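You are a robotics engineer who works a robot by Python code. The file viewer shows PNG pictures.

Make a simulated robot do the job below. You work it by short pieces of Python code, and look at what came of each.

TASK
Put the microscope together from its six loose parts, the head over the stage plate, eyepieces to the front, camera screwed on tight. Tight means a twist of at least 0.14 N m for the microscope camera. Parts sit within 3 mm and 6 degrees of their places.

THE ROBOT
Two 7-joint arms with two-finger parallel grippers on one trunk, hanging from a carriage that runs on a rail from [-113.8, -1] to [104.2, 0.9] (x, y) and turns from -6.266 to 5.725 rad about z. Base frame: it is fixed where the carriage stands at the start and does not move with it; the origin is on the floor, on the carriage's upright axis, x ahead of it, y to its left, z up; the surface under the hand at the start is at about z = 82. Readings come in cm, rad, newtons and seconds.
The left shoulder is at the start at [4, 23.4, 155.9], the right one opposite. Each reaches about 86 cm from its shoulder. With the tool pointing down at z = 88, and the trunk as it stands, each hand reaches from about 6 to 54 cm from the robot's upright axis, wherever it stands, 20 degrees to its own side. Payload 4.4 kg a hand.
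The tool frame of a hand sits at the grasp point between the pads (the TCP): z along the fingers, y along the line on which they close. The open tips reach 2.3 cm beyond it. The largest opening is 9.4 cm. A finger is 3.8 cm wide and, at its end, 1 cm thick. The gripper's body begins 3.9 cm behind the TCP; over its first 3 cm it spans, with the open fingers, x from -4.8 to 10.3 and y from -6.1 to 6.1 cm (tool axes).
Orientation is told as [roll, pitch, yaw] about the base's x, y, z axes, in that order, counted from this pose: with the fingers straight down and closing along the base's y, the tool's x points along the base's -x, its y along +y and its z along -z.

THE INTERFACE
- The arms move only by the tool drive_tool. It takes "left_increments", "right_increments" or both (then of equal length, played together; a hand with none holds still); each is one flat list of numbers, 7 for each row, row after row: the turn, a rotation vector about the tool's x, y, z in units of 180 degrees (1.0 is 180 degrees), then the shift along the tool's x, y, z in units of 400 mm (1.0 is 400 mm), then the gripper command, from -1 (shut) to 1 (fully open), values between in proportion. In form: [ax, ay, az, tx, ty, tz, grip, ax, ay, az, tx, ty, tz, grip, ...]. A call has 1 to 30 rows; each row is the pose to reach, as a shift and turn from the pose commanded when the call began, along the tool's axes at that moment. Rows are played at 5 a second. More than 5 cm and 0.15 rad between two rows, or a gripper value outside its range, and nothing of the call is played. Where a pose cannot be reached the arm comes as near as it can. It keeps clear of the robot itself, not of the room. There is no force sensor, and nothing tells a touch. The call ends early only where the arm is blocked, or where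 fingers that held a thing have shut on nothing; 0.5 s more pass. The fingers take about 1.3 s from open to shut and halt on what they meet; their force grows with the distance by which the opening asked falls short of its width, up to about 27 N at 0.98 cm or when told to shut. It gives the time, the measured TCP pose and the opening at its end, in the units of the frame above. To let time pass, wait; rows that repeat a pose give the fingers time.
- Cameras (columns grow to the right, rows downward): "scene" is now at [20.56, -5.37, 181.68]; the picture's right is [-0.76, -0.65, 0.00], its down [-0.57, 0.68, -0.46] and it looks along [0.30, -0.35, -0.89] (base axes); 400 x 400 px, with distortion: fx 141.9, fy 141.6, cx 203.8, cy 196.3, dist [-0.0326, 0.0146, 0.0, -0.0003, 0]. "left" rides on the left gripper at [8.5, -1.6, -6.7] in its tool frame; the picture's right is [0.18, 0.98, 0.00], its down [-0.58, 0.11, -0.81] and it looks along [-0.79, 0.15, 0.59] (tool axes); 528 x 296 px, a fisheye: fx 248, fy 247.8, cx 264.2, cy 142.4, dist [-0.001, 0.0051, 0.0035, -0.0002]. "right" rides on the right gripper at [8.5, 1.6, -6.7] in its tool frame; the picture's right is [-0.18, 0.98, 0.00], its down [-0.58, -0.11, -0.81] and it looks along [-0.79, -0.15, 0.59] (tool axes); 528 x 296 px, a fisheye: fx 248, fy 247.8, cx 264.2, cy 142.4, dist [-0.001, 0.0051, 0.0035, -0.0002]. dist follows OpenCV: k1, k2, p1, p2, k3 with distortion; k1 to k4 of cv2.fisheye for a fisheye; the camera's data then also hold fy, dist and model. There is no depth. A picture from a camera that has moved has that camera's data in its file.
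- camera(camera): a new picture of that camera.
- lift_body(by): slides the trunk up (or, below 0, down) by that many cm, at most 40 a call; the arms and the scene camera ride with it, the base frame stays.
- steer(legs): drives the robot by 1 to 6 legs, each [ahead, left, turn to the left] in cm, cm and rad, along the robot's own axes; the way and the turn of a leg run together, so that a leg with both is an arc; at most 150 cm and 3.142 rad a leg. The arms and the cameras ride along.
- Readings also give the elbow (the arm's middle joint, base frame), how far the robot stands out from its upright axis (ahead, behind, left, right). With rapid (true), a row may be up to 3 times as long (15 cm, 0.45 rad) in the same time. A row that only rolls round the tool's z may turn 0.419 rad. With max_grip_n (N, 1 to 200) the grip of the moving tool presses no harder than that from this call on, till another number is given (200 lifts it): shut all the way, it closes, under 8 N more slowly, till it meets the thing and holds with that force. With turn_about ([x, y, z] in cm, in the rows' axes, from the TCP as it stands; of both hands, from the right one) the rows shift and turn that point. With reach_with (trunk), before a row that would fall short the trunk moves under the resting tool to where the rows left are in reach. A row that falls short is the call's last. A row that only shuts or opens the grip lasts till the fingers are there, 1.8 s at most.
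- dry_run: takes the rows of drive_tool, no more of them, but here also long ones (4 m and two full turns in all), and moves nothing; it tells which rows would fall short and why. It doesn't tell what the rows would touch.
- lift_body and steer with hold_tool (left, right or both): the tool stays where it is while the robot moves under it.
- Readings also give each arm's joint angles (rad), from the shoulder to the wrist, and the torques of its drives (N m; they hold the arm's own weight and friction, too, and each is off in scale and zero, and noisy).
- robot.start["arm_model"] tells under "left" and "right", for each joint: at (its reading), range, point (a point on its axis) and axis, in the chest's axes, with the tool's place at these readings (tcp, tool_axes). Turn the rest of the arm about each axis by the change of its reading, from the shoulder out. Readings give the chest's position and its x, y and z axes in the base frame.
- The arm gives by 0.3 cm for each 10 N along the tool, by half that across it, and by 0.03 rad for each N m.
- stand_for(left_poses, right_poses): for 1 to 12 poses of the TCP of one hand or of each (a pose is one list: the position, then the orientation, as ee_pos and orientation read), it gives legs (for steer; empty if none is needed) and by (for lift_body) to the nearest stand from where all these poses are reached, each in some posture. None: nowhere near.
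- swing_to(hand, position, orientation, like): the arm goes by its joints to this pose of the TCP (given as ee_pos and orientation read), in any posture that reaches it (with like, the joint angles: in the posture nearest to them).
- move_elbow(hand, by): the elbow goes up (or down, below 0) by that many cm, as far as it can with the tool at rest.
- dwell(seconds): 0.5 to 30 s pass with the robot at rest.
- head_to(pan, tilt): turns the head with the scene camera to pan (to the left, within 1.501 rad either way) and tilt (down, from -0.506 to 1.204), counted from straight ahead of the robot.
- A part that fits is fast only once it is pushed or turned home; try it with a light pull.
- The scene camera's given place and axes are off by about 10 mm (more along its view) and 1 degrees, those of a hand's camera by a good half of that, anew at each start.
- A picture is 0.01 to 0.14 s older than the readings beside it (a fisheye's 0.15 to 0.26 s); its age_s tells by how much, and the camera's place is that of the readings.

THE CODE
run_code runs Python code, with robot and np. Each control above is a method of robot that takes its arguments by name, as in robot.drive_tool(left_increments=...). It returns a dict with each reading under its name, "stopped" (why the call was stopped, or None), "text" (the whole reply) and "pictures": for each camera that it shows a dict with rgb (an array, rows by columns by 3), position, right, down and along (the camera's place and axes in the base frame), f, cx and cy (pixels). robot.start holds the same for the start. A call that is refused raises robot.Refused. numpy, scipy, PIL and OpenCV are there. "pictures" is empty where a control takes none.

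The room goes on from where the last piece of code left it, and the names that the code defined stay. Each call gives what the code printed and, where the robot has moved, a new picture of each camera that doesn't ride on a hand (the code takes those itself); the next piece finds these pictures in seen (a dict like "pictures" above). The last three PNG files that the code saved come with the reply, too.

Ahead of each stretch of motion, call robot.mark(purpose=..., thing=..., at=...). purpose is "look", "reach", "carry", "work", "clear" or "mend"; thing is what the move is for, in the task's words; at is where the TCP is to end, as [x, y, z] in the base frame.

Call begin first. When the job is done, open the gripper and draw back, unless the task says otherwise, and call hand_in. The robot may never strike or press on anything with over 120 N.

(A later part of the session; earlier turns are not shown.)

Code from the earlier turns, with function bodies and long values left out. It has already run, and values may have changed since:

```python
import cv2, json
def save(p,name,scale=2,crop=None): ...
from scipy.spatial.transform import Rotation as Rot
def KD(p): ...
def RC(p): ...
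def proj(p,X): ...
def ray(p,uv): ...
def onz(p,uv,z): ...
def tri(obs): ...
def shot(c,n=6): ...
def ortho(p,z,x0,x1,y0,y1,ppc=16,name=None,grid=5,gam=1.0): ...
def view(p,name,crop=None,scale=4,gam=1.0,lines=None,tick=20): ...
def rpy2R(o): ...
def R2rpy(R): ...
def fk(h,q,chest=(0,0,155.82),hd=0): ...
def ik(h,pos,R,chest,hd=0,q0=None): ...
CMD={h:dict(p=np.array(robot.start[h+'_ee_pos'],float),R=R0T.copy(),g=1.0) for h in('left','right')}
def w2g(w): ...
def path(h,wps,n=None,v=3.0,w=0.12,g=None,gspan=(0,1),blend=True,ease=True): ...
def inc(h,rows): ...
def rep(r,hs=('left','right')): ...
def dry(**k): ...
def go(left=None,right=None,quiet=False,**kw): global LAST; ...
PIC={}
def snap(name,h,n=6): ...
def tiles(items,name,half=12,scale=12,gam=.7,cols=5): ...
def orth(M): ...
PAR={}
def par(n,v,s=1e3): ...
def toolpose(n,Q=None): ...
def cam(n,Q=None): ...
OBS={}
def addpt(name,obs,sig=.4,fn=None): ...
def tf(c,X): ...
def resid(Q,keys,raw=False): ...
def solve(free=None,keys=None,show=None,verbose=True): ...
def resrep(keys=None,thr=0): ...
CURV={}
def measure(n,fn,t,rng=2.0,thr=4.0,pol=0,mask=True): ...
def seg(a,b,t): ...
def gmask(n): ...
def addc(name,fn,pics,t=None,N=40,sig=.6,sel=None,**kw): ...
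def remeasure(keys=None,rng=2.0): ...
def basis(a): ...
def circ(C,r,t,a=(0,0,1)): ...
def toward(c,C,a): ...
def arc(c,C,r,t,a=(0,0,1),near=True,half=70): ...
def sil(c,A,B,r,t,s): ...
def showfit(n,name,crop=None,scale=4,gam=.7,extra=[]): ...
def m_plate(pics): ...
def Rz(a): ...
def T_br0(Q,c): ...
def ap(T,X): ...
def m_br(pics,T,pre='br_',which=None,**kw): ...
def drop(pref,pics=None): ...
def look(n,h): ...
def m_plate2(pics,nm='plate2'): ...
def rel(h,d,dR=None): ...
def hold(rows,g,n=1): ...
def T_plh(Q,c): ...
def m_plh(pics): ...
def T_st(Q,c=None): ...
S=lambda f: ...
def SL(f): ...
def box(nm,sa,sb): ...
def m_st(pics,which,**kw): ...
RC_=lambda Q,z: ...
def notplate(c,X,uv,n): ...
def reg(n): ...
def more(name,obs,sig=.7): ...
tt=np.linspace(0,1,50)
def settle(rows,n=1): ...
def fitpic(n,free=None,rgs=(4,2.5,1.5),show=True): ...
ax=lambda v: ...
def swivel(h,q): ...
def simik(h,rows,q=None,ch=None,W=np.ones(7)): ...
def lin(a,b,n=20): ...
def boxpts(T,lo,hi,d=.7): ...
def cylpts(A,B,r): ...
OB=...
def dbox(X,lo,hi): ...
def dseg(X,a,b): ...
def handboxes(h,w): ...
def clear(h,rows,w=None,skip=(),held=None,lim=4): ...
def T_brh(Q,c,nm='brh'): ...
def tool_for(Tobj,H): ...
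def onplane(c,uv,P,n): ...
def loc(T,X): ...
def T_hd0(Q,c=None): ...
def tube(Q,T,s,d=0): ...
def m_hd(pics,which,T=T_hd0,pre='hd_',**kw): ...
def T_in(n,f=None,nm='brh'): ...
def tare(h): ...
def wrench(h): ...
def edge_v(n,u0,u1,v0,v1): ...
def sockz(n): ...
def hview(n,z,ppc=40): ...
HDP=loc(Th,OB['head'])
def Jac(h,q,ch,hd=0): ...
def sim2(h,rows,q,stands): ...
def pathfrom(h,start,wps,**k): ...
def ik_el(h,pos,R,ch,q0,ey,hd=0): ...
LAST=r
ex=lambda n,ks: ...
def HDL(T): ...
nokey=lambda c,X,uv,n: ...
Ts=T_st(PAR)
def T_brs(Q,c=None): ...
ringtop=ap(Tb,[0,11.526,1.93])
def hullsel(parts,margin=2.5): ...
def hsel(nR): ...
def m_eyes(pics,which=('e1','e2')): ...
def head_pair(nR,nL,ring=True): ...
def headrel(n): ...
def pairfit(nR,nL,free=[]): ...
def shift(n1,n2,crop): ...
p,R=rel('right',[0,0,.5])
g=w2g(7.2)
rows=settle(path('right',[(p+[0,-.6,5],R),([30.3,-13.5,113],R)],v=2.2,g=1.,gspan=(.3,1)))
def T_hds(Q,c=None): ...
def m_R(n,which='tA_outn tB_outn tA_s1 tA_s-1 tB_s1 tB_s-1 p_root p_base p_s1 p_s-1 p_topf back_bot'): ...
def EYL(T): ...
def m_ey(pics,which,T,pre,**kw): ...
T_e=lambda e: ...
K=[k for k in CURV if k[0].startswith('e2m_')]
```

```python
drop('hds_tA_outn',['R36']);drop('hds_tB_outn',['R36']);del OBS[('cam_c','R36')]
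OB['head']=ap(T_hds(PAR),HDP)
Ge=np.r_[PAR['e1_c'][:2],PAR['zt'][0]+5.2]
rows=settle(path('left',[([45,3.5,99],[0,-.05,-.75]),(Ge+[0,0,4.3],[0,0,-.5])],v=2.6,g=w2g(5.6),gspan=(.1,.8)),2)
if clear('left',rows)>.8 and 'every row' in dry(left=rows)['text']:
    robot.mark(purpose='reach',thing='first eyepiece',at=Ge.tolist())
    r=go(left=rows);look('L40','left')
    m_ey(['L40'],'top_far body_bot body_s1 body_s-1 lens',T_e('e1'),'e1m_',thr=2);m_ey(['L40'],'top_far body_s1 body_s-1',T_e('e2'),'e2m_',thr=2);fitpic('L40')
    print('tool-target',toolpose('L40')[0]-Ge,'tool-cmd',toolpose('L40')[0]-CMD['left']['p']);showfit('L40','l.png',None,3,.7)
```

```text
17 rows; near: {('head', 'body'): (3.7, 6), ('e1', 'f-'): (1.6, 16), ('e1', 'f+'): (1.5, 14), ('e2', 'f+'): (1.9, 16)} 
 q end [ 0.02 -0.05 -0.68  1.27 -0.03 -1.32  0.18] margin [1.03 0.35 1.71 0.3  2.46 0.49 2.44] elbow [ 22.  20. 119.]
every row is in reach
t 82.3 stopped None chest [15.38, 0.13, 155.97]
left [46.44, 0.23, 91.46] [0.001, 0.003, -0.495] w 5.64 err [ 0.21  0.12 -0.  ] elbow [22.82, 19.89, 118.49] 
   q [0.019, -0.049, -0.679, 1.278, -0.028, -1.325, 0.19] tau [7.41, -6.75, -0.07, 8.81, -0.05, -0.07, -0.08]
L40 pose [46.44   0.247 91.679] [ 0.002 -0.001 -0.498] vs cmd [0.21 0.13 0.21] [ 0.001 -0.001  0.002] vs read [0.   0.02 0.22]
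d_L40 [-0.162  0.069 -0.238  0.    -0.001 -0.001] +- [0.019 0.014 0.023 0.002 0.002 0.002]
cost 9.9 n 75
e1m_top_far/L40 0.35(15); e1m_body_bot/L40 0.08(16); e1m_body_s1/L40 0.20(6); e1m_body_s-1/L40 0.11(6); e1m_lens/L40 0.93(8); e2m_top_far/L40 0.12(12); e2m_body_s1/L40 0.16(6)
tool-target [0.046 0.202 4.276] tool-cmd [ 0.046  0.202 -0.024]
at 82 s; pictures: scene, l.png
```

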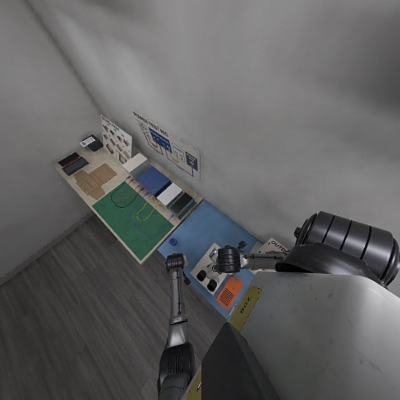

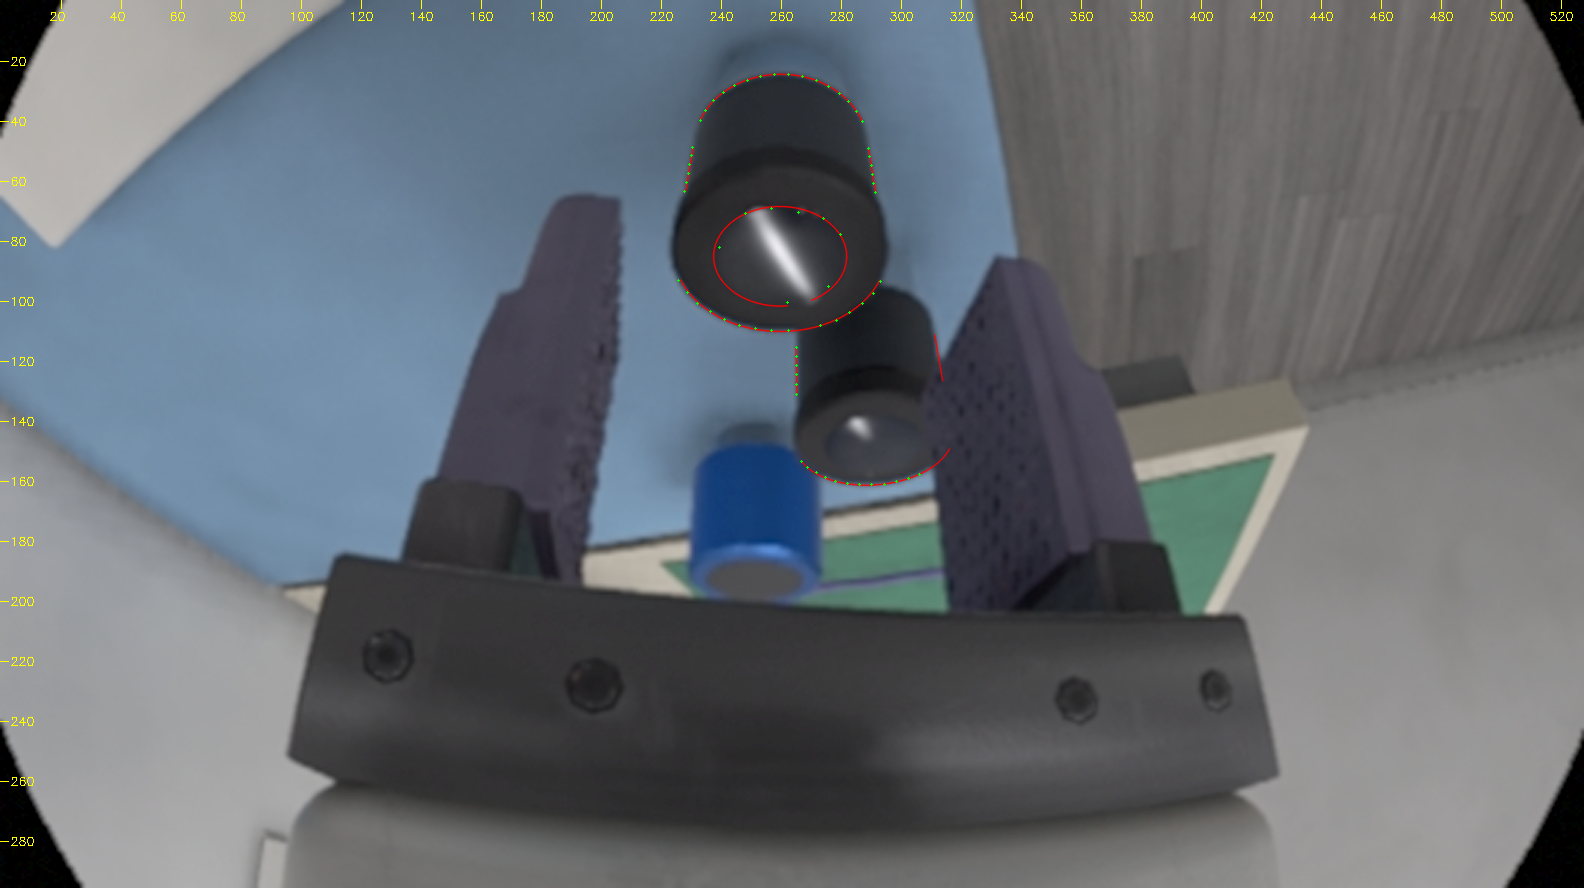

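```python
drop('e1m_lens')
def pick_eye(e,Ge,n0,n1,n2):
    d=Ge-toolpose(n0)[0];d[:2]*=.7
    r=go(left=settle(path('left',[rel('left',d)],v=1.7,g=w2g(4.9),gspan=(.4,1))));look(n1,'left')
    m_ey([n1],'top_far body_bot body_s1 body_s-1',T_e(e),e+'m_',thr=2);fitpic(n1,rgs=(5,3,1.5));off=toolpose(n1)[0]-Ge;print('tool-target',off)
    K=[k for k in OBS if k[1]==n1];res=np.concatenate(resid(PAR,K,True)) if K else np.array([9.])
    if len(res)>20 and np.abs(res).mean()<.5 and np.abs(off[:2]).max()<.3:
        c=CMD['left'];r=go(left=[(c['p'],c['R'],-1.)]*2,max_grip_n=22);look(n2,'left')
        m_ey([n2],'top_far body_bot bar_bot body_s1 body_s-1',T_e(e),e+'g_',thr=1.5);fitpic(n2,rgs=(5,3,1.5));showfit(n2,'l.png',None,3,.7)
        pos,R=toolpose(n2);T=T_e(e)(PAR);drop(e+'g_');H=(R.T@(T[0]-pos),R.T@Rz(R2rpy(R)[2]));print(H);return H
    showfit(n1,'l.png',None,3,.7)
EH1=pick_eye('e1',Ge,'L40','L41','L42')
```

```text
t 84.1 stopped None chest [15.37, 0.13, 155.97]
left [46.27, -0.12, 87.1] [0.0, 0.005, -0.498] w 4.84 err [ 0.07 -0.09 -0.09] elbow [24.34, 18.28, 118.97] 
   q [0.066, -0.089, -0.677, 1.056, -0.031, -1.168, 0.195] tau [8.57, -7.49, 0.52, 8.1, -0.02, 0.0, 0.04]
L41 pose [46.365 -0.018 87.178] [ 0.002  0.002 -0.499] vs cmd [ 0.16  0.01 -0.01] [0.003 0.001 0.001] vs read [0.09 0.1  0.08]
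d_L41 [-0.076  0.182 -0.179  0.     0.    -0.   ] +- [0.017 0.01  0.017 0.002 0.002 0.002]
cost 4.0 n 45
e1m_top_far/L41 0.24(12); e1m_body_bot/L41 0.11(16); e1m_body_s1/L41 0.21(6); e1m_body_s-1/L41 0.12(5)
tool-target [ 0.056  0.05  -0.166]
t 85.1 stopped None chest [15.37, 0.13, 155.97]
left [46.26, -0.12, 87.1] [0.0, 0.005, -0.498] w 3.78 err [ 0.06 -0.09 -0.09] elbow [24.14, 18.33, 119.01] 
   q [0.066, -0.089, -0.677, 1.056, -0.031, -1.168, 0.197] tau [8.36, -7.59, -0.34, 7.58, -0.03, -0.06, 0.04]
L42 pose [46.355 -0.015 87.167] [ 0.003  0.002 -0.499] vs cmd [ 0.15  0.01 -0.02] [0.003 0.    0.001] vs read [0.09 0.11 0.07]
d_L42 [-0.095  0.132 -0.181  0.001 -0.    -0.   ] +- [0.017 0.013 0.018 0.002 0.002 0.002]
cost 4.6 n 48
e1g_top_far/L42 0.23(11); e1g_body_bot/L42 0.20(15); e1g_bar_bot/L42 0.25(16)
(array([ 0.013, -0.033,  5.022]), array([[-1.   ,  0.   ,  0.002],
       [ 0.   ,  1.   ,  0.003],
       [-0.002,  0.003, -1.   ]]))
at 85 s; pictures: scene, l.png
```

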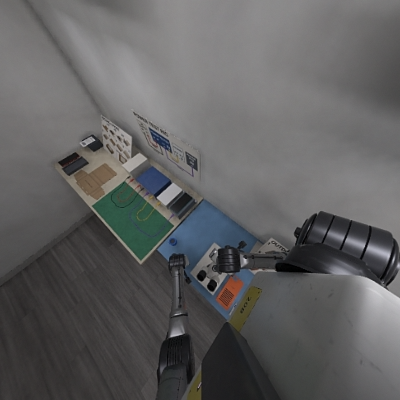

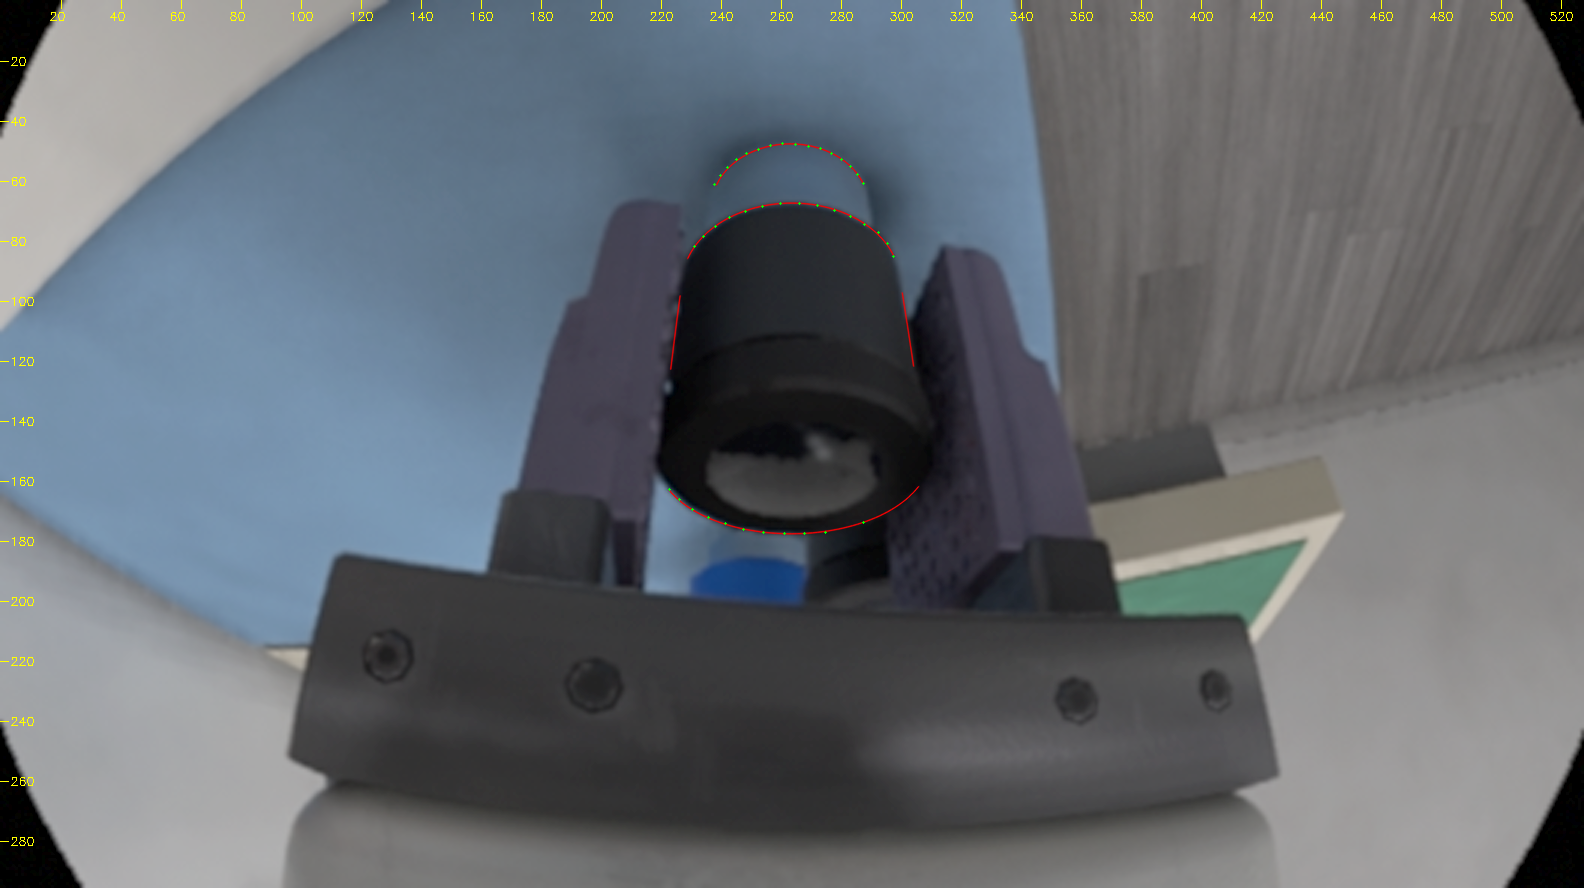

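```python
def T_tube(Q,s,d=0,T=None):
    T=(T or T_hds)(Q);P,a=tube(Q,T,s,-d);y=T[1][:,0];return P,np.c_[np.cross(y,a),y,a]
EYP=np.vstack([cylpts([0,0,0],[0,0,2.25],1.5),cylpts([0,0,2.25],[0,0,5.9],1.9)])
def carry_eye(H,s,skip):
    pre=tool_for(T_tube(PAR,s,1.0),H);far=tool_for(T_tube(PAR,s,4.0),H)
    rows=settle(path('left',[rel('left',[-.3,1,7.5]),([40,7,107],[0,-.55,-1.35 if s<0 else -1.56]),far,pre],v=2.7),2)
    if clear('left',rows,w=3.8,skip=skip,held=ap(H,EYP))>.8 and 'every row' in dry(left=rows)['text']: return rows,tool_for(T_tube(PAR,s,-2.25),H)[0]
rows,at=carry_eye(EH1,-1,['e1'])
robot.mark(purpose='carry',thing='first eyepiece',at=at.tolist())
r=go(left=rows);look('L43','left');look('R43','right')
EH={'eh1':EH1}
par('eh1',np.zeros(5),[.03,.03,.03,.015,.004])
def T_eh(Q,c,nm='eh1'):
    H=EH[nm];P,R=c['T'];Rl=H[1]@Rot.from_rotvec([Q[nm][4],Q[nm][3],0]).as_matrix();piv=np.array([0,0,5.3])
    return P+R@(H[0]+H[1]@(piv+Q[nm][:3])-Rl@piv),R@Rl
def eyelines(n,nL,nm):
    c=cam(n);E=EYL(T_in(nL,T_eh,nm));D=HDL(T_hds)
    return [(E[k](PAR,c,tt),(0,255,255)) for k in('bar_bot','body_bot','top_far','bar_s1','bar_s-1')]+[(D['t%s_%s'%(a,k)](PAR,c,tt),(255,255,0)) for a in'AB' for k in('in','s1','s-1','outn')]
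view(cam('L43'),'l.png',(180,0,420,190),5,.6,lines=eyelines('L43','L43','eh1'));view(cam('R43'),'r.png',(220,80,380,200),7,.6,lines=eyelines('R43','L43','eh1'))
```

```text
26 rows; near: {('head', 'fore'): (3.9, 0), ('e2', 'f+'): (1.4, 0), ('e2', 'body'): (3.4, 0), ('e2', 'held'): (2.5, 0), ('head', 'cam'): (4.0, 5), ('head', 'body'): (3.5, 6), ('head', 'held'): (1.0, 23), ('head', 'f+'): (3.7, 25), ('head', 'f-'): (3.7, 25)} 
 q end [-0.33  0.58 -0.93  2.25  0.51 -0.91 -0.66] margin [0.82 0.32 1.63 0.2  2.32 0.58 2.34] elbow [ 11.  42. 124.]
every row is in reach
t 90.4 stopped None chest [15.37, 0.13, 155.92]
left [27.2, 1.93, 110.97] [-0.002, -0.81, -1.557] w 3.78 err [ 0.06 -0.06 -0.07] elbow [10.99, 42.08, 124.39] 
   q [-0.323, 0.583, -0.939, 2.26, 0.508, -0.913, -0.653] tau [-0.57, 2.08, 0.5, 10.08, 0.41, 0.59, -0.03]
L43 pose [ 27.188   2.073 111.176] [ 0.    -0.809 -1.557] vs cmd [0.05 0.08 0.14] [ 0.    -0.001  0.001] vs read [-0.01  0.14  0.21]
R43 pose [ 30.145 -13.235 112.83 ] [-0.005 -0.003  1.582] vs cmd [-0.15  0.27 -0.17] [ 0.003 -0.003  0.002] vs read [-0.04  0.35 -0.01]
at 90 s; pictures: scene, l.png, r.png
```

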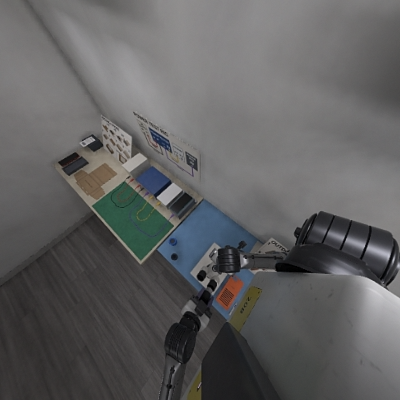

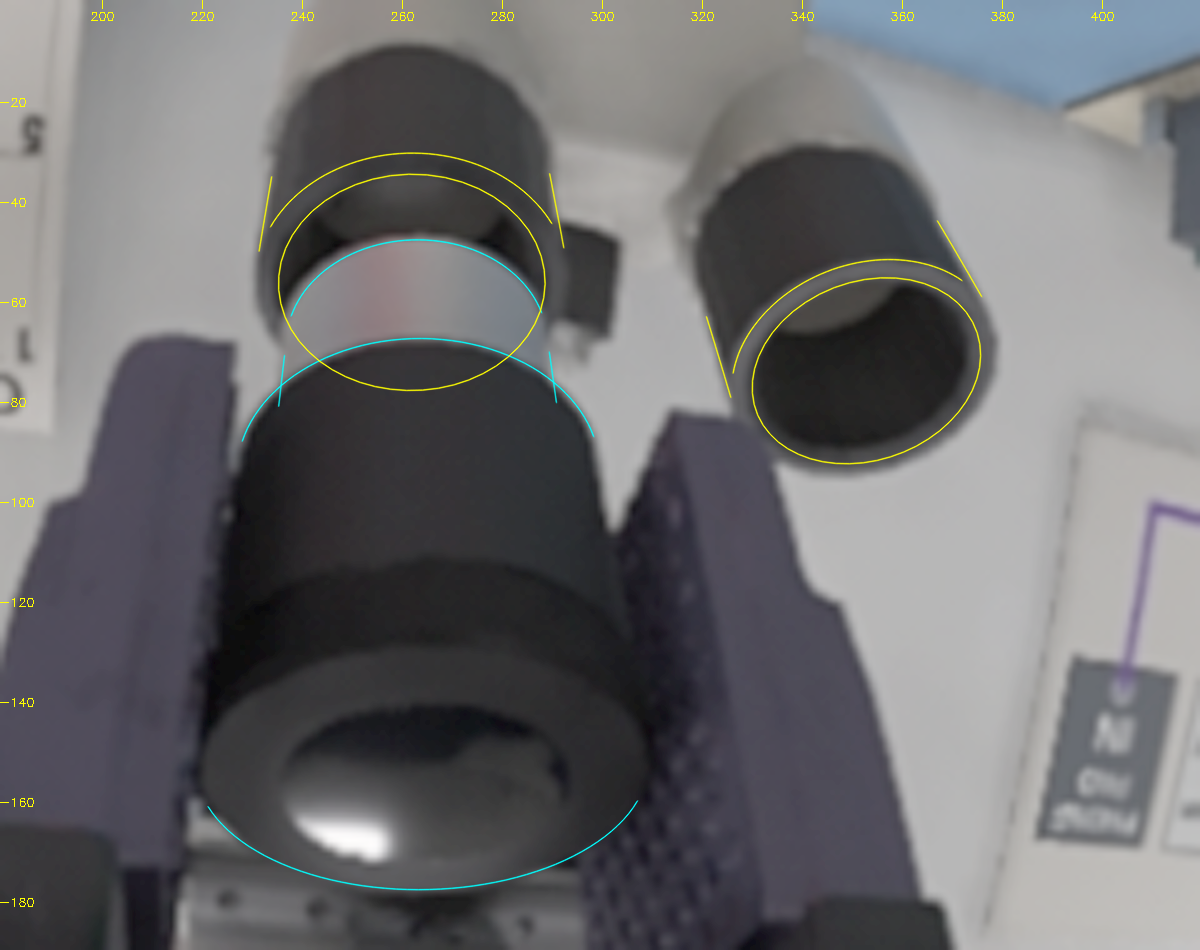

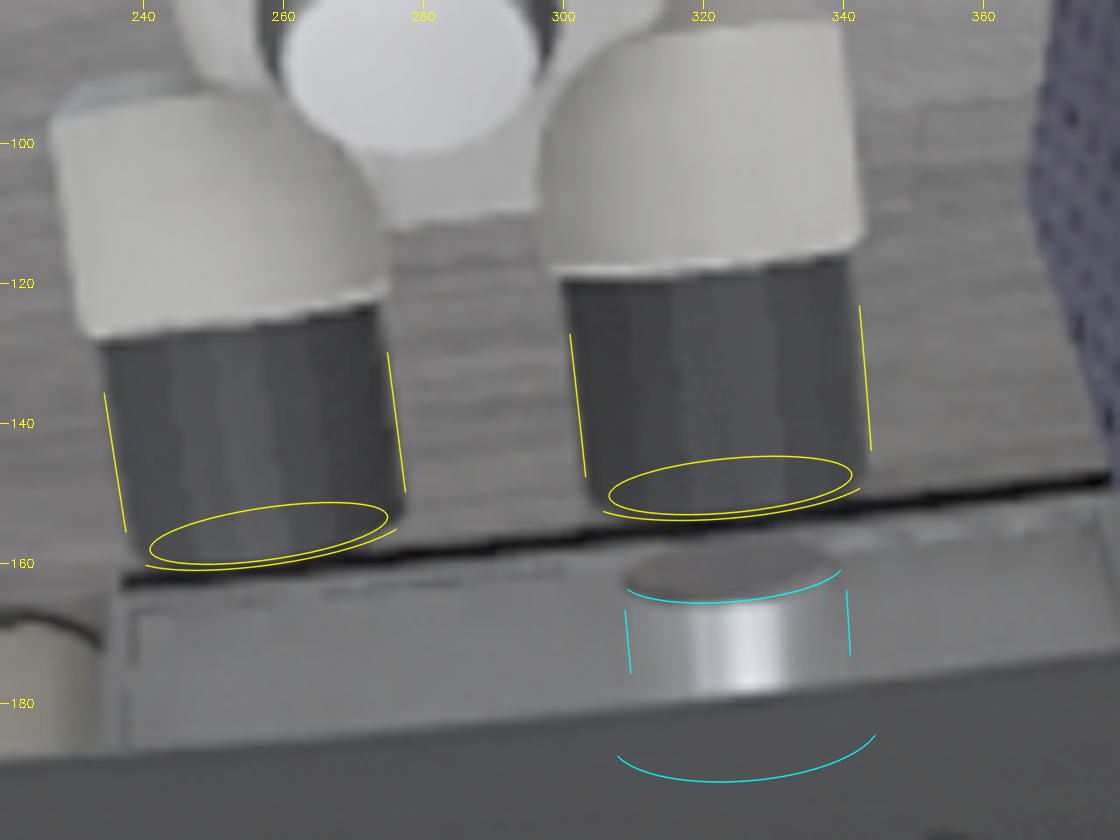

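```python
def eye_pair(nL,nR,nm,s,which='tA_s1 tA_s-1 tB_s1 tB_s-1 tB_out tB_outn tA_outn',free=[]):
    TE=T_in(nL,T_eh,nm);sel=hullsel(lambda c,n:[ap(TE(PAR,c),EYP)])
    m_ey([nL],'bar_bot body_bot top_far',TE,nm+'_',thr=2);m_hd([nL],which,T_hds,'hds_',thr=2,sel=sel)
    m_ey([nR],'bar_bot bar_s1 bar_s-1',TE,nm+'_',thr=1.5);m_R(nR,'tA_s1 tA_s-1 tB_s1 tB_s-1 p_root p_base p_s1 p_s-1 p_topf back_bot')
    m_st([nR],['bright'],sel=lambda c,X,uv,n:uv[:,1]<48)
    pairfit(nR,nL,[nm]+free);return eyerel(nL,nm,s)
def eyerel(nL,nm,s):
    T=T_in(nL,T_eh,nm)(PAR,None);Tt=T_tube(PAR,s);e=loc(Tt,T[0]);a=Tt[1].T@T[1][:,2]
    print('barrel end in tube',e,'axis',a,'in hand',PAR[nm],'tool-cmd',toolpose(nL)[0]-CMD['left']['p']);return e,a
e,a=eye_pair('L43','R43','eh1',-1,free=['hds'])
solve(show=['hds','d_L43','m_left','tube','tubr']);e,a=eyerel('L43','eh1',-1)
showfit('L43','l.png',(210,0,390,110),7,.6);showfit('R43','r.png',(220,80,380,200),6,.6)
```

```text
eh1_bar_bot/L43 0.24(16); eh1_body_bot/L43 0.22(15); eh1_top_far/L43 0.51(9); hds_tA_s1/L43 0.26(6); hds_tA_s-1/L43 0.54(5); hds_tB_s1/L43 0.21(6); hds_tB_s-1/L43 0.19(6); hds_tB_out/L43 0.12(13); hds_tB_outn/L43 0.23(14); hds_tA_outn/L43 0.43(6); eh1_bar_bot/R43 0.19(12); eh1_bar_s1/R43 0.36(6); hds_tA_s1/R43 0.27(6); hds_tA_s-1/R43 0.24(6); hds_tB_s1/R43 0.16(6); hds_tB_s-1/R43 0.15(6); hds_p_root/R43 0.09(14); hds_p_base/R43 0.11(16); hds_p_s1/R43 0.11(6); hds_p_s-1/R43 0.17(6); hds_p_topf/R43 0.17(15); hds_back_bot/R43 0.17(16); st_bright/R43 0.25(4)
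barrel end in tube [-0.057  0.029  1.262] axis [0.013 0.004 1.   ] in hand [ 0.001 -0.016  0.042  0.014 -0.004] tool-cmd [0.053 0.15  0.156]
m_left [ 0.011 -0.125  0.313 -0.009 -0.006 -0.006] +- [0.032 0.025 0.036 0.001 0.001 0.001]
tube [ 3.095  5.805 14.156  0.789] +- [0.007 0.025 0.027 0.005]
tubr [1.894 1.611 2.6  ] +- [0.005 0.02  0.5  ]
hds [30.299 -8.387 92.763 -0.017  0.002  0.011] +- [0.05  0.048 0.048 0.002 0.003 0.002]
d_L43 [ 0.015  0.087  0.001 -0.     0.    -0.   ] +- [0.043 0.06  0.049 0.002 0.002 0.002]
cost 394.5 n 4827
barrel end in tube [-0.079  0.026  1.28 ] axis [0.008 0.004 1.   ] in hand [-0.007 -0.013  0.014  0.013 -0.004] tool-cmd [0.067 0.17  0.141]
at 90 s; pictures: l.png, r.png
```

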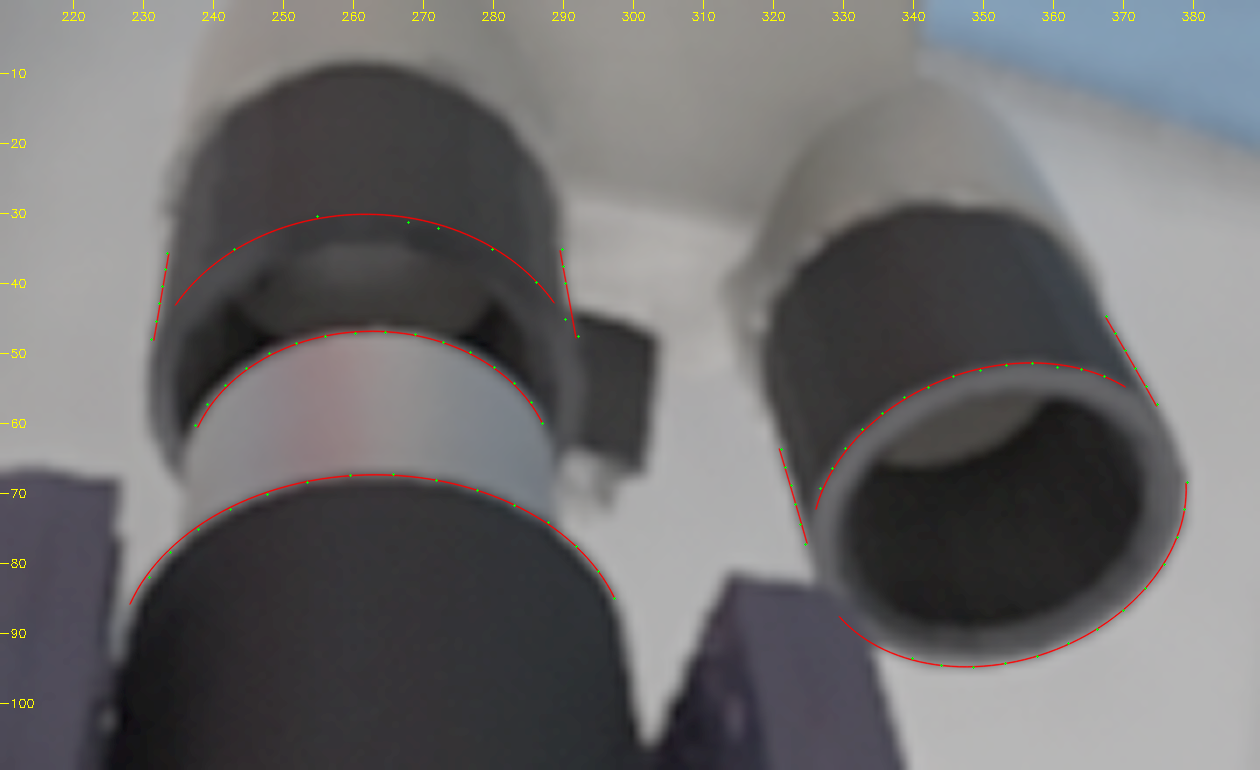

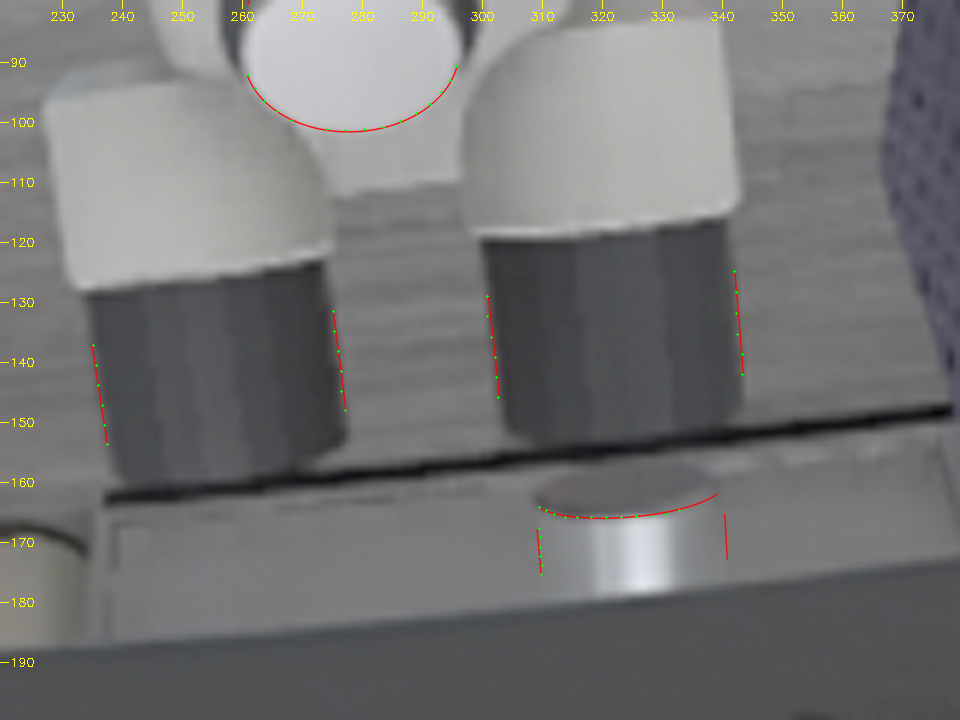

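```python
def insert_eye(e,s):
    tare('left');Rt=T_tube(PAR,s)[1]
    r=go(left=path('left',[rel('left',Rt@[-e[0],-e[1],-.6]),rel('left',Rt@[-e[0],-e[1],-e[2]-.5])],v=.7));w=wrench('left');f=Rt.T@w[:3];print('  tube axes',f)
    if f[2]<5 and not r['stopped']:
        r=go(left=settle(path('left',[rel('left',Rt@[0,0,-1.85])],v=.7),2));w=wrench('left');print('  tube axes',Rt.T@w[:3])
insert_eye(e,-1);look('L44','left');look('R44','right')
view(cam('L44'),'l.png',(180,0,420,190),5,.5);view(cam('R44'),'r.png',(220,80,380,200),7,.6)
```

```text
t 91.8 stopped None chest [15.37, 0.12, 155.92]
left [27.27, 0.55, 109.87] [-0.002, -0.81, -1.557] w 3.78 err [ 0.15 -0.1   0.01] elbow [10.5, 40.85, 123.61] 
   q [-0.314, 0.543, -0.956, 2.211, 0.49, -0.904, -0.66] tau [-0.62, 1.12, 0.47, 10.45, 0.28, 0.48, 0.07]
  on tool: F [-0.2  2.1 -1.1] M [-0.51 -0.02 -0.12]
  tube axes [-2.273 -0.187  0.773]
t 93.2 stopped None chest [15.36, 0.15, 155.92]
left [27.22, -0.58, 108.74] [-0.002, -0.808, -1.556] w 3.78 err [0.09 0.1  0.16] elbow [10.96, 39.22, 122.92] 
   q [-0.302, 0.503, -0.972, 2.157, 0.48, -0.892, -0.668] tau [-0.32, -0.2, 0.73, 10.56, 0.2, 0.76, -0.01]
  on tool: F [-1.6  4.9 -0.3] M [-0.54  0.03 -0.08]
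  tube axes [-3.643 -1.56   3.331]
L44 pose [ 27.211  -0.477 108.774] [ 0.    -0.809 -1.558] vs cmd [0.08 0.21 0.2 ] [-0.001 -0.002  0.   ] vs read [-0.01  0.1   0.03]
R44 pose [ 30.113 -13.203 112.821] [-0.004 -0.003  1.582] vs cmd [-0.19  0.3  -0.18] [ 0.003 -0.003  0.003] vs read [-0.05  0.35 -0.02]
at 93 s; pictures: scene, l.png, r.png
```

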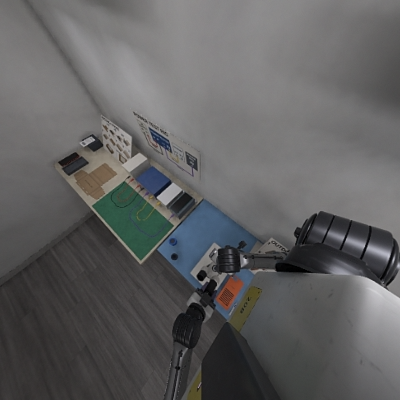

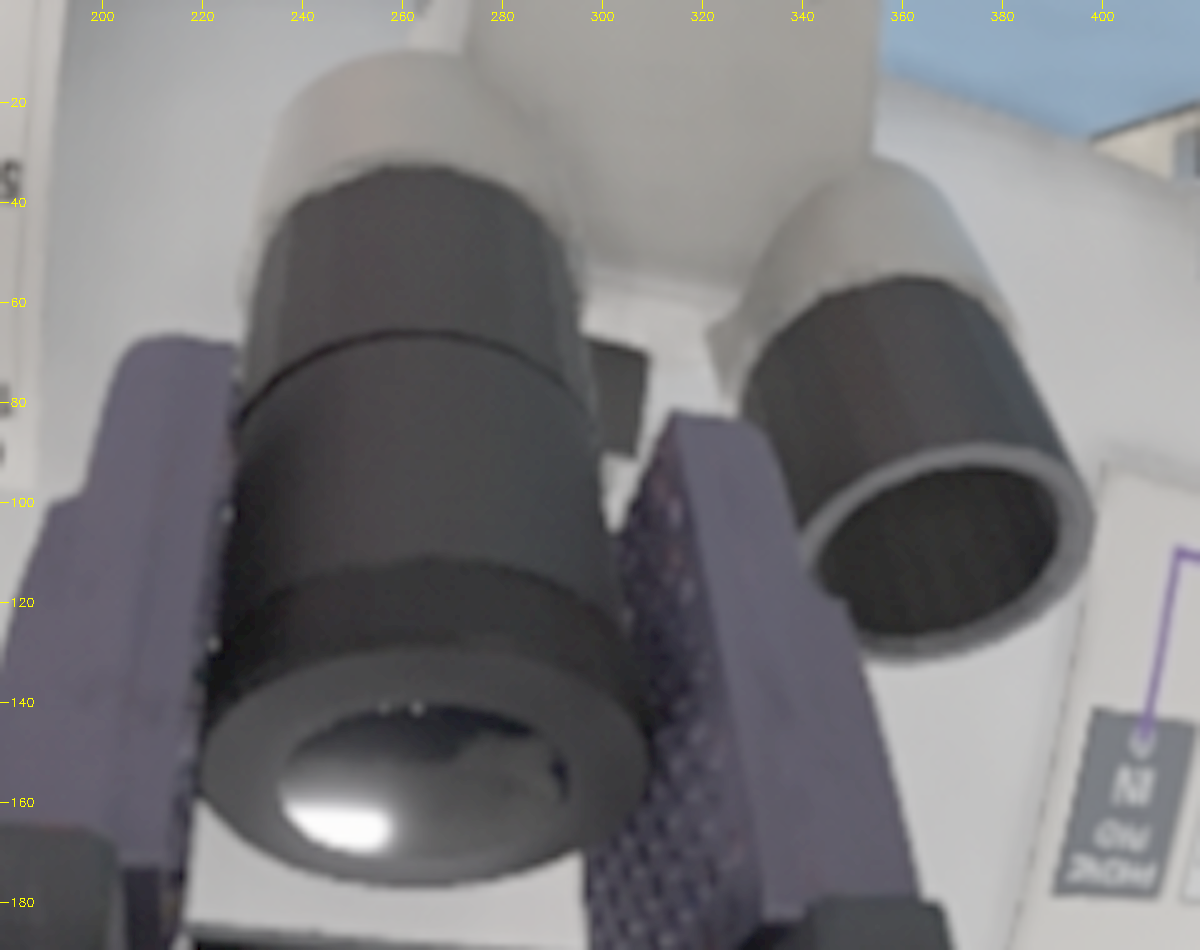

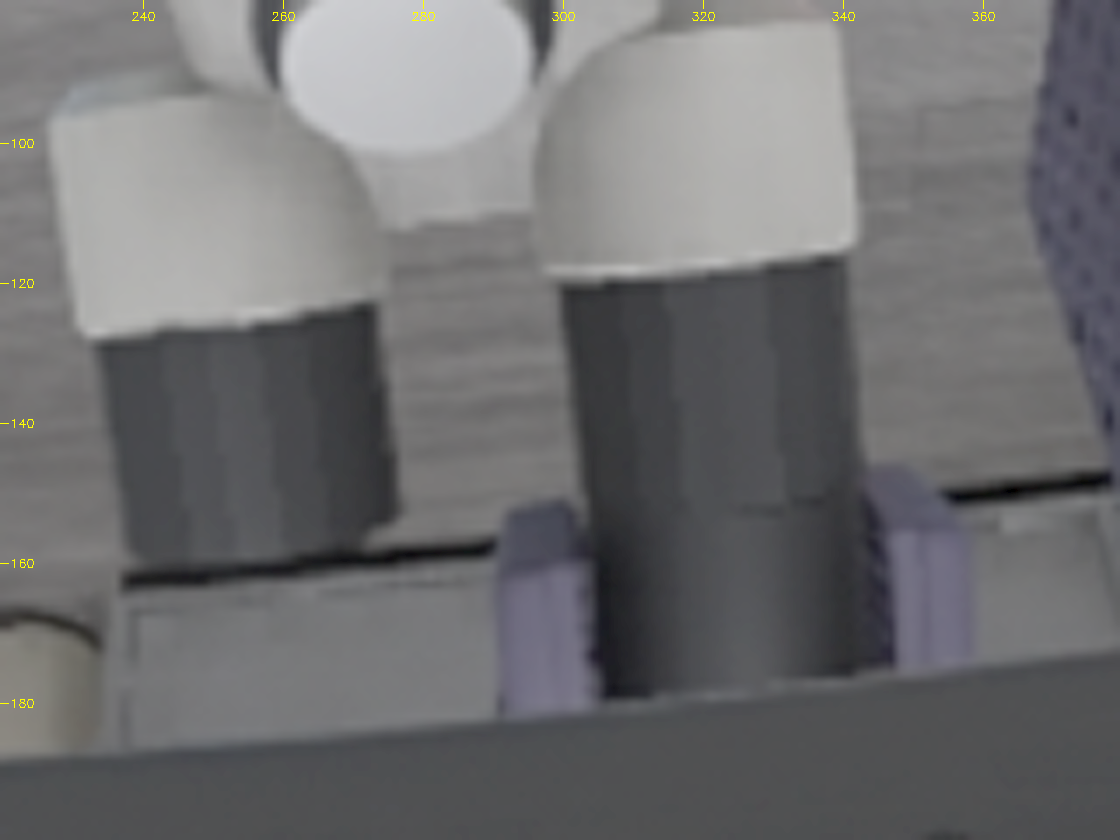

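```python
def press_release(s,name):
    Rt=T_tube(PAR,s)[1];robot.mark(purpose='work',thing=name,at=CMD['left']['p'].tolist())
    r=go(left=settle(path('left',[rel('left',Rt@[-.03,0,-.2])],n=1,ease=False)));w=wrench('left');print('  tube axes',Rt.T@w[:3])
    p,R=rel('left',Rt@[0,0,.25]);robot.mark(purpose='clear',thing=name,at=(p+Rt@[0,0,5]).tolist())
    r=go(left=[(p,R,-1.),(p,R,w2g(4.6))],quiet=True);print(r['left_width']);return p,R,Rt
p,R,Rt=press_release(-1,'first eyepiece')
OB['e1']=ap(T_tube(PAR,-1,-2.25),EYP)
Ge=np.r_[PAR['e2_c'][:2],PAR['zt'][0]+5.2]
rows=settle(path('left',[(p+Rt@[0,0,6],R),([42,6,107],[0,-.45,-1.56]),(Ge+[-.5,.5,9],[0,-.05,-1.56]),(Ge+[-.05,-.15,4.3],[0,0,-1.56])],v=2.7,g=w2g(5.6),gspan=(.1,.6)),2)
if clear('left',rows)>.3 and 'every row' in dry(left=rows)['text']:
    robot.mark(purpose='reach',thing='second eyepiece',at=Ge.tolist())
    r=go(left=rows);look('L45','left');look('R45','right')
    m_ey(['L45'],'top_far body_bot body_s1 body_s-1',T_e('e2'),'e2m_',thr=2);fitpic('L45')
    print('tool-target',toolpose('L45')[0]-Ge,'tool-cmd',toolpose('L45')[0]-CMD['left']['p']);showfit('L45','l.png',None,3,.7);view(cam('R45'),'r.png',(220,0,380,200),5,.6)
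```

```text
t 93.7 stopped None chest [15.36, 0.17, 155.94]
left [27.21, -0.58, 108.72] [0.002, -0.807, -1.556] w 3.78 err [0.07 0.23 0.3 ] elbow [11.05, 39.4, 122.74] 
   q [-0.304, 0.503, -0.972, 2.155, 0.476, -0.887, -0.668] tau [-0.83, 0.87, 0.04, 8.18, 0.12, 0.54, 0.0]
  on tool: F [-0.6  6.1  6.1] M [-0.21  0.09 -0.14]
  tube axes [ 0.164 -0.578  8.598]
4.57
24 rows; near: {('head', 'f+'): (0.4, 0), ('head', 'f-'): (0.4, 0), ('e1', 'f+'): (0.4, 0), ('e1', 'f-'): (0.5, 2), ('e1', 'body'): (3.0, 0), ('e2', 'f+'): (1.5, 23), ('e2', 'f-'): (1.6, 23), ('cam', 'f+'): (3.2, 21)} 
 q end [ 0.33  0.06 -1.04  1.11  0.33 -1.24 -0.66] margin [0.83 0.46 1.53 0.21 2.27 0.64 2.33] elbow [ 33.  23. 121.]
every row is in reach
t 99.8 stopped None chest [15.37, 0.13, 155.97]
left [52.47, 0.23, 91.3] [-0.001, -0.005, -1.563] w 5.61 err [ 0.13 -0.05 -0.18] elbow [33.36, 23.13, 121.03] 
   q [0.335, 0.063, -1.049, 1.107, 0.344, -1.239, -0.658] tau [13.03, -4.91, 2.77, 7.97, -0.04, -0.08, 0.06]
L45 pose [52.487  0.335 91.463] [-0.002 -0.005 -1.564] vs cmd [ 0.14  0.06 -0.02] [-0.005  0.002 -0.004] vs read [0.02 0.11 0.16]
R45 pose [ 30.146 -13.235 112.83 ] [-0.005 -0.003  1.582] vs cmd [-0.15  0.27 -0.17] [ 0.003 -0.003  0.002] vs read [-0.05  0.24 -0.01]
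d_L45 [ 0.004  0.183 -0.008  0.     0.    -0.   ] +- [0.015 0.025 0.028 0.002 0.002 0.002]
cost 2.5 n 50
e2m_top_far/L45 0.25(16); e2m_body_bot/L45 0.07(16); e2m_body_s1/L45 0.08(6); e2m_body_s-1/L45 0.05(6)
tool-target [0.097 0.091 4.276] tool-cmd [ 0.147  0.241 -0.024]
at 100 s; pictures: scene, l.png, r.png
```

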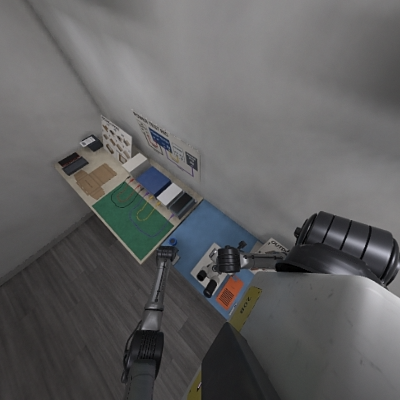

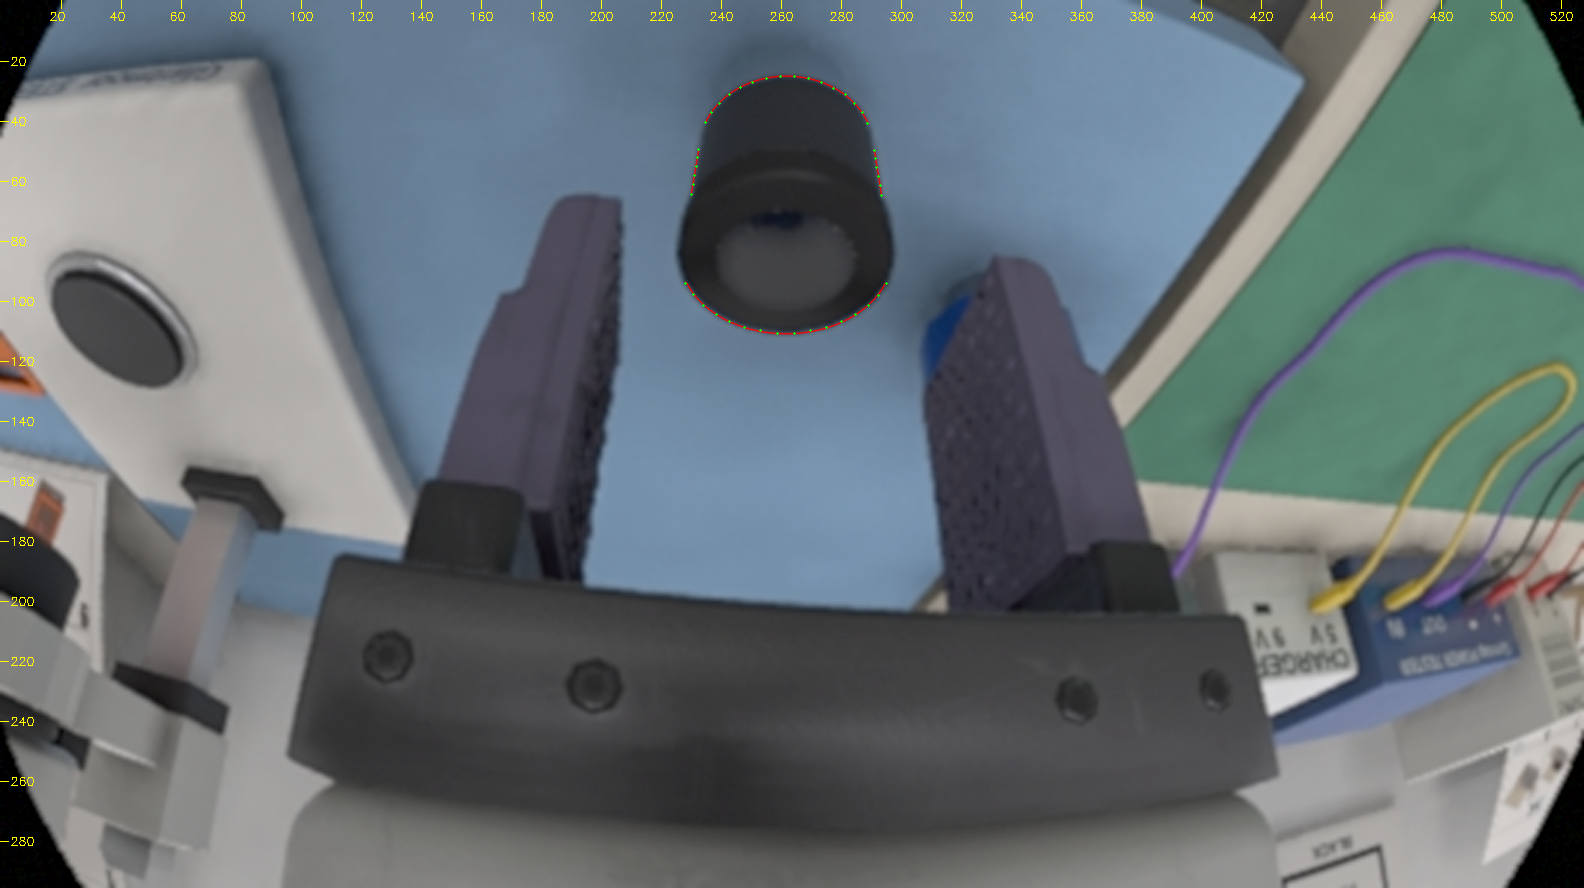

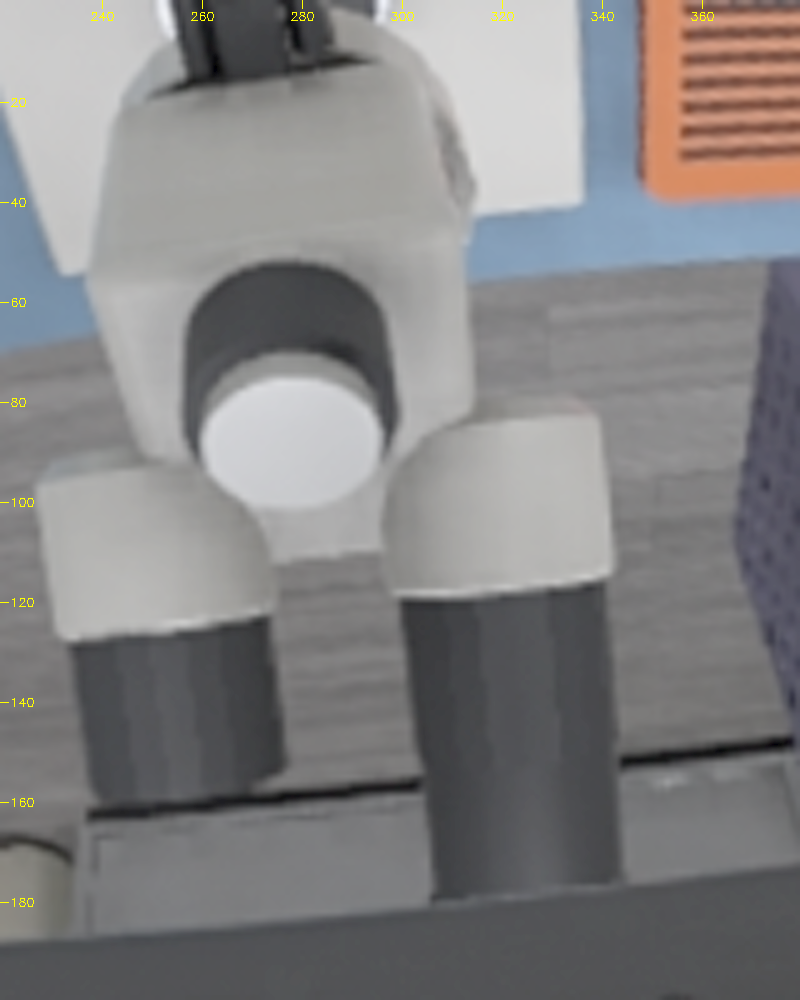

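```python
EH2=pick_eye('e2',Ge,'L45','L46','L47')
if EH2 is not None and 3.5<LAST['left_width']<4:
    rows,at=carry_eye(EH2,1,['e2'])
    robot.mark(purpose='carry',thing='second eyepiece',at=at.tolist())
    r=go(left=rows);look('L48','left');look('R48','right')
    EH['eh2']=EH2;par('eh2',np.zeros(5),[.03,.03,.03,.015,.004])
    # the head may have shifted within its play: give it a fresh pose
    par('hds2',PAR['hds'],[.04,.04,.02,.003,.003,.008])
    def T_hds(Q,c=None): return Q['hds2'][:3],Rot.from_rotvec(Q['hds2'][3:]).as_matrix()
    e,a=eye_pair('L48','R48','eh2',1,which='tA_s1 tA_s-1 tB_s1 tB_s-1 tB_outn',free=['hds2'])
    showfit('L48','l.png',(130,0,330,110),7,.6);showfit('R48','r.png',(220,80,380,200),6,.6)
```

```text
t 101.1 stopped None chest [15.37, 0.13, 155.97]
left [52.44, 0.21, 87.33] [0.004, 0.0, -1.564] w 4.87 err [ 0.17 -0.    0.13] elbow [33.32, 20.58, 121.26] 
   q [0.353, -0.012, -1.054, 0.871, 0.335, -1.084, -0.695] tau [13.39, -6.06, 2.19, 7.59, -0.07, -0.07, 0.06]
L46 pose [52.375  0.182 87.368] [ 0.004 -0.001 -1.564] vs cmd [ 0.1  -0.03  0.16] [-0.001 -0.004 -0.004] vs read [-0.07 -0.03  0.04]
d_L46 [ 0.074  0.305  0.322  0.     0.    -0.   ] +- [0.009 0.018 0.016 0.002 0.002 0.002]
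cost 7.9 n 49
e2m_top_far/L46 0.16(15); e2m_body_bot/L46 0.12(16); e2m_body_s1/L46 0.10(6); e2m_body_s-1/L46 0.06(6)
tool-target [0.056 0.059 0.51 ]
t 102.3 stopped None chest [15.37, 0.13, 155.97]
left [52.43, 0.28, 87.44] [0.004, 0.0, -1.564] w 3.76 err [0.16 0.07 0.24] elbow [33.93, 20.46, 121.31] 
   q [0.349, -0.009, -1.054, 0.878, 0.333, -1.086, -0.695] tau [13.06, -6.53, 2.2, 7.46, -0.02, -0.04, -0.04]
L47 pose [52.325  0.301 87.426] [ 0.004  0.001 -1.563] vs cmd [0.05 0.09 0.22] [ 0.001 -0.004 -0.003] vs read [-0.11  0.02 -0.01]
d_L47 [ 0.052  0.144 -0.065  0.    -0.     0.   ] +- [0.011 0.018 0.017 0.002 0.002 0.002]
cost 2.2 n 41
e2g_top_far/L47 0.10(12); e2g_body_bot/L47 0.08(15); e2g_bar_bot/L47 0.36(6); e2g_body_s-1/L47 0.12(2)
(array([-0.026, -0.007,  5.382]), array([[-1.   ,  0.   ,  0.001],
       [ 0.   ,  1.   ,  0.004],
       [-0.001,  0.004, -1.   ]]))
22 rows; near: {('cam', 'f+'): (3.4, 0), ('head', 'held'): (1.0, 21), ('e1', 'f-'): (1.0, 19), ('e1', 'held'): (2.5, 18), ('head', 'f+'): (4.0, 21), ('head', 'f-'): (4.0, 21)} 
 q end [-0.18  0.56 -0.89  2.2   0.66 -0.97 -0.67] margin [0.97 0.39 1.51 0.26 2.17 0.65 2.31] elbow [ 15.  41. 123.]
every row is in reach
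t 106.8 stopped None chest [15.37, 0.13, 155.94]
left [33.37, 2.35, 111.13] [0.007, -0.802, -1.559] w 3.76 err [ 0.07  0.05 -0.09] elbow [15.76, 41.61, 123.14] 
   q [-0.18, 0.564, -0.897, 2.208, 0.649, -0.97, -0.667] tau [1.89, 2.11, 1.62, 9.79, 0.39, 0.68, 0.0]
L48 pose [ 33.369   2.417 111.243] [ 0.009 -0.804 -1.563] vs cmd [0.07 0.11 0.02] [-0.    -0.005 -0.   ] vs read [-0.    0.07  0.11]
R48 pose [ 30.145 -13.234 112.83 ] [-0.005 -0.003  1.582] vs cmd [-0.16  0.27 -0.17] [ 0.003 -0.003  0.003] vs read [-0.06  0.23  0.  ]
eh2_bar_bot/L48 0.23(16); eh2_body_bot/L48 0.17(15); eh2_top_far/L48 0.26(8); hds_tA_s1/L48 0.20(6); hds_tA_s-1/L48 0.11(6); hds_tB_s1/L48 0.84(5); hds_tB_s-1/L48 0.19(6); hds_tB_outn/L48 0.16(7); eh2_bar_bot/R48 0.11(12); eh2_bar_s1/R48 0.18(4); eh2_bar_s-1/R48 0.31(6); hds_tA_s1/R48 0.19(6); hds_tA_s-1/R48 0.25(6); hds_tB_s1/R48 0.22(6); hds_tB_s-1/R48 0.22(6); hds_p_root/R48 0.09(14); hds_p_base/R48 0.11(16); hds_p_s1/R48 0.06(6); hds_p_s-1/R48 0.16(6); hds_p_topf/R48 0.19(16); hds_back_bot/R48 0.21(16); st_bright/R48 0.19(4)
barrel end in tube [-0.112  0.068  1.266] axis [ 0.009 -0.005  1.   ] in hand [ 0.007 -0.004  0.019  0.01  -0.001] tool-cmd [0.092 0.205 0.124]
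at 107 s; pictures: scene, l.png, r.png
```

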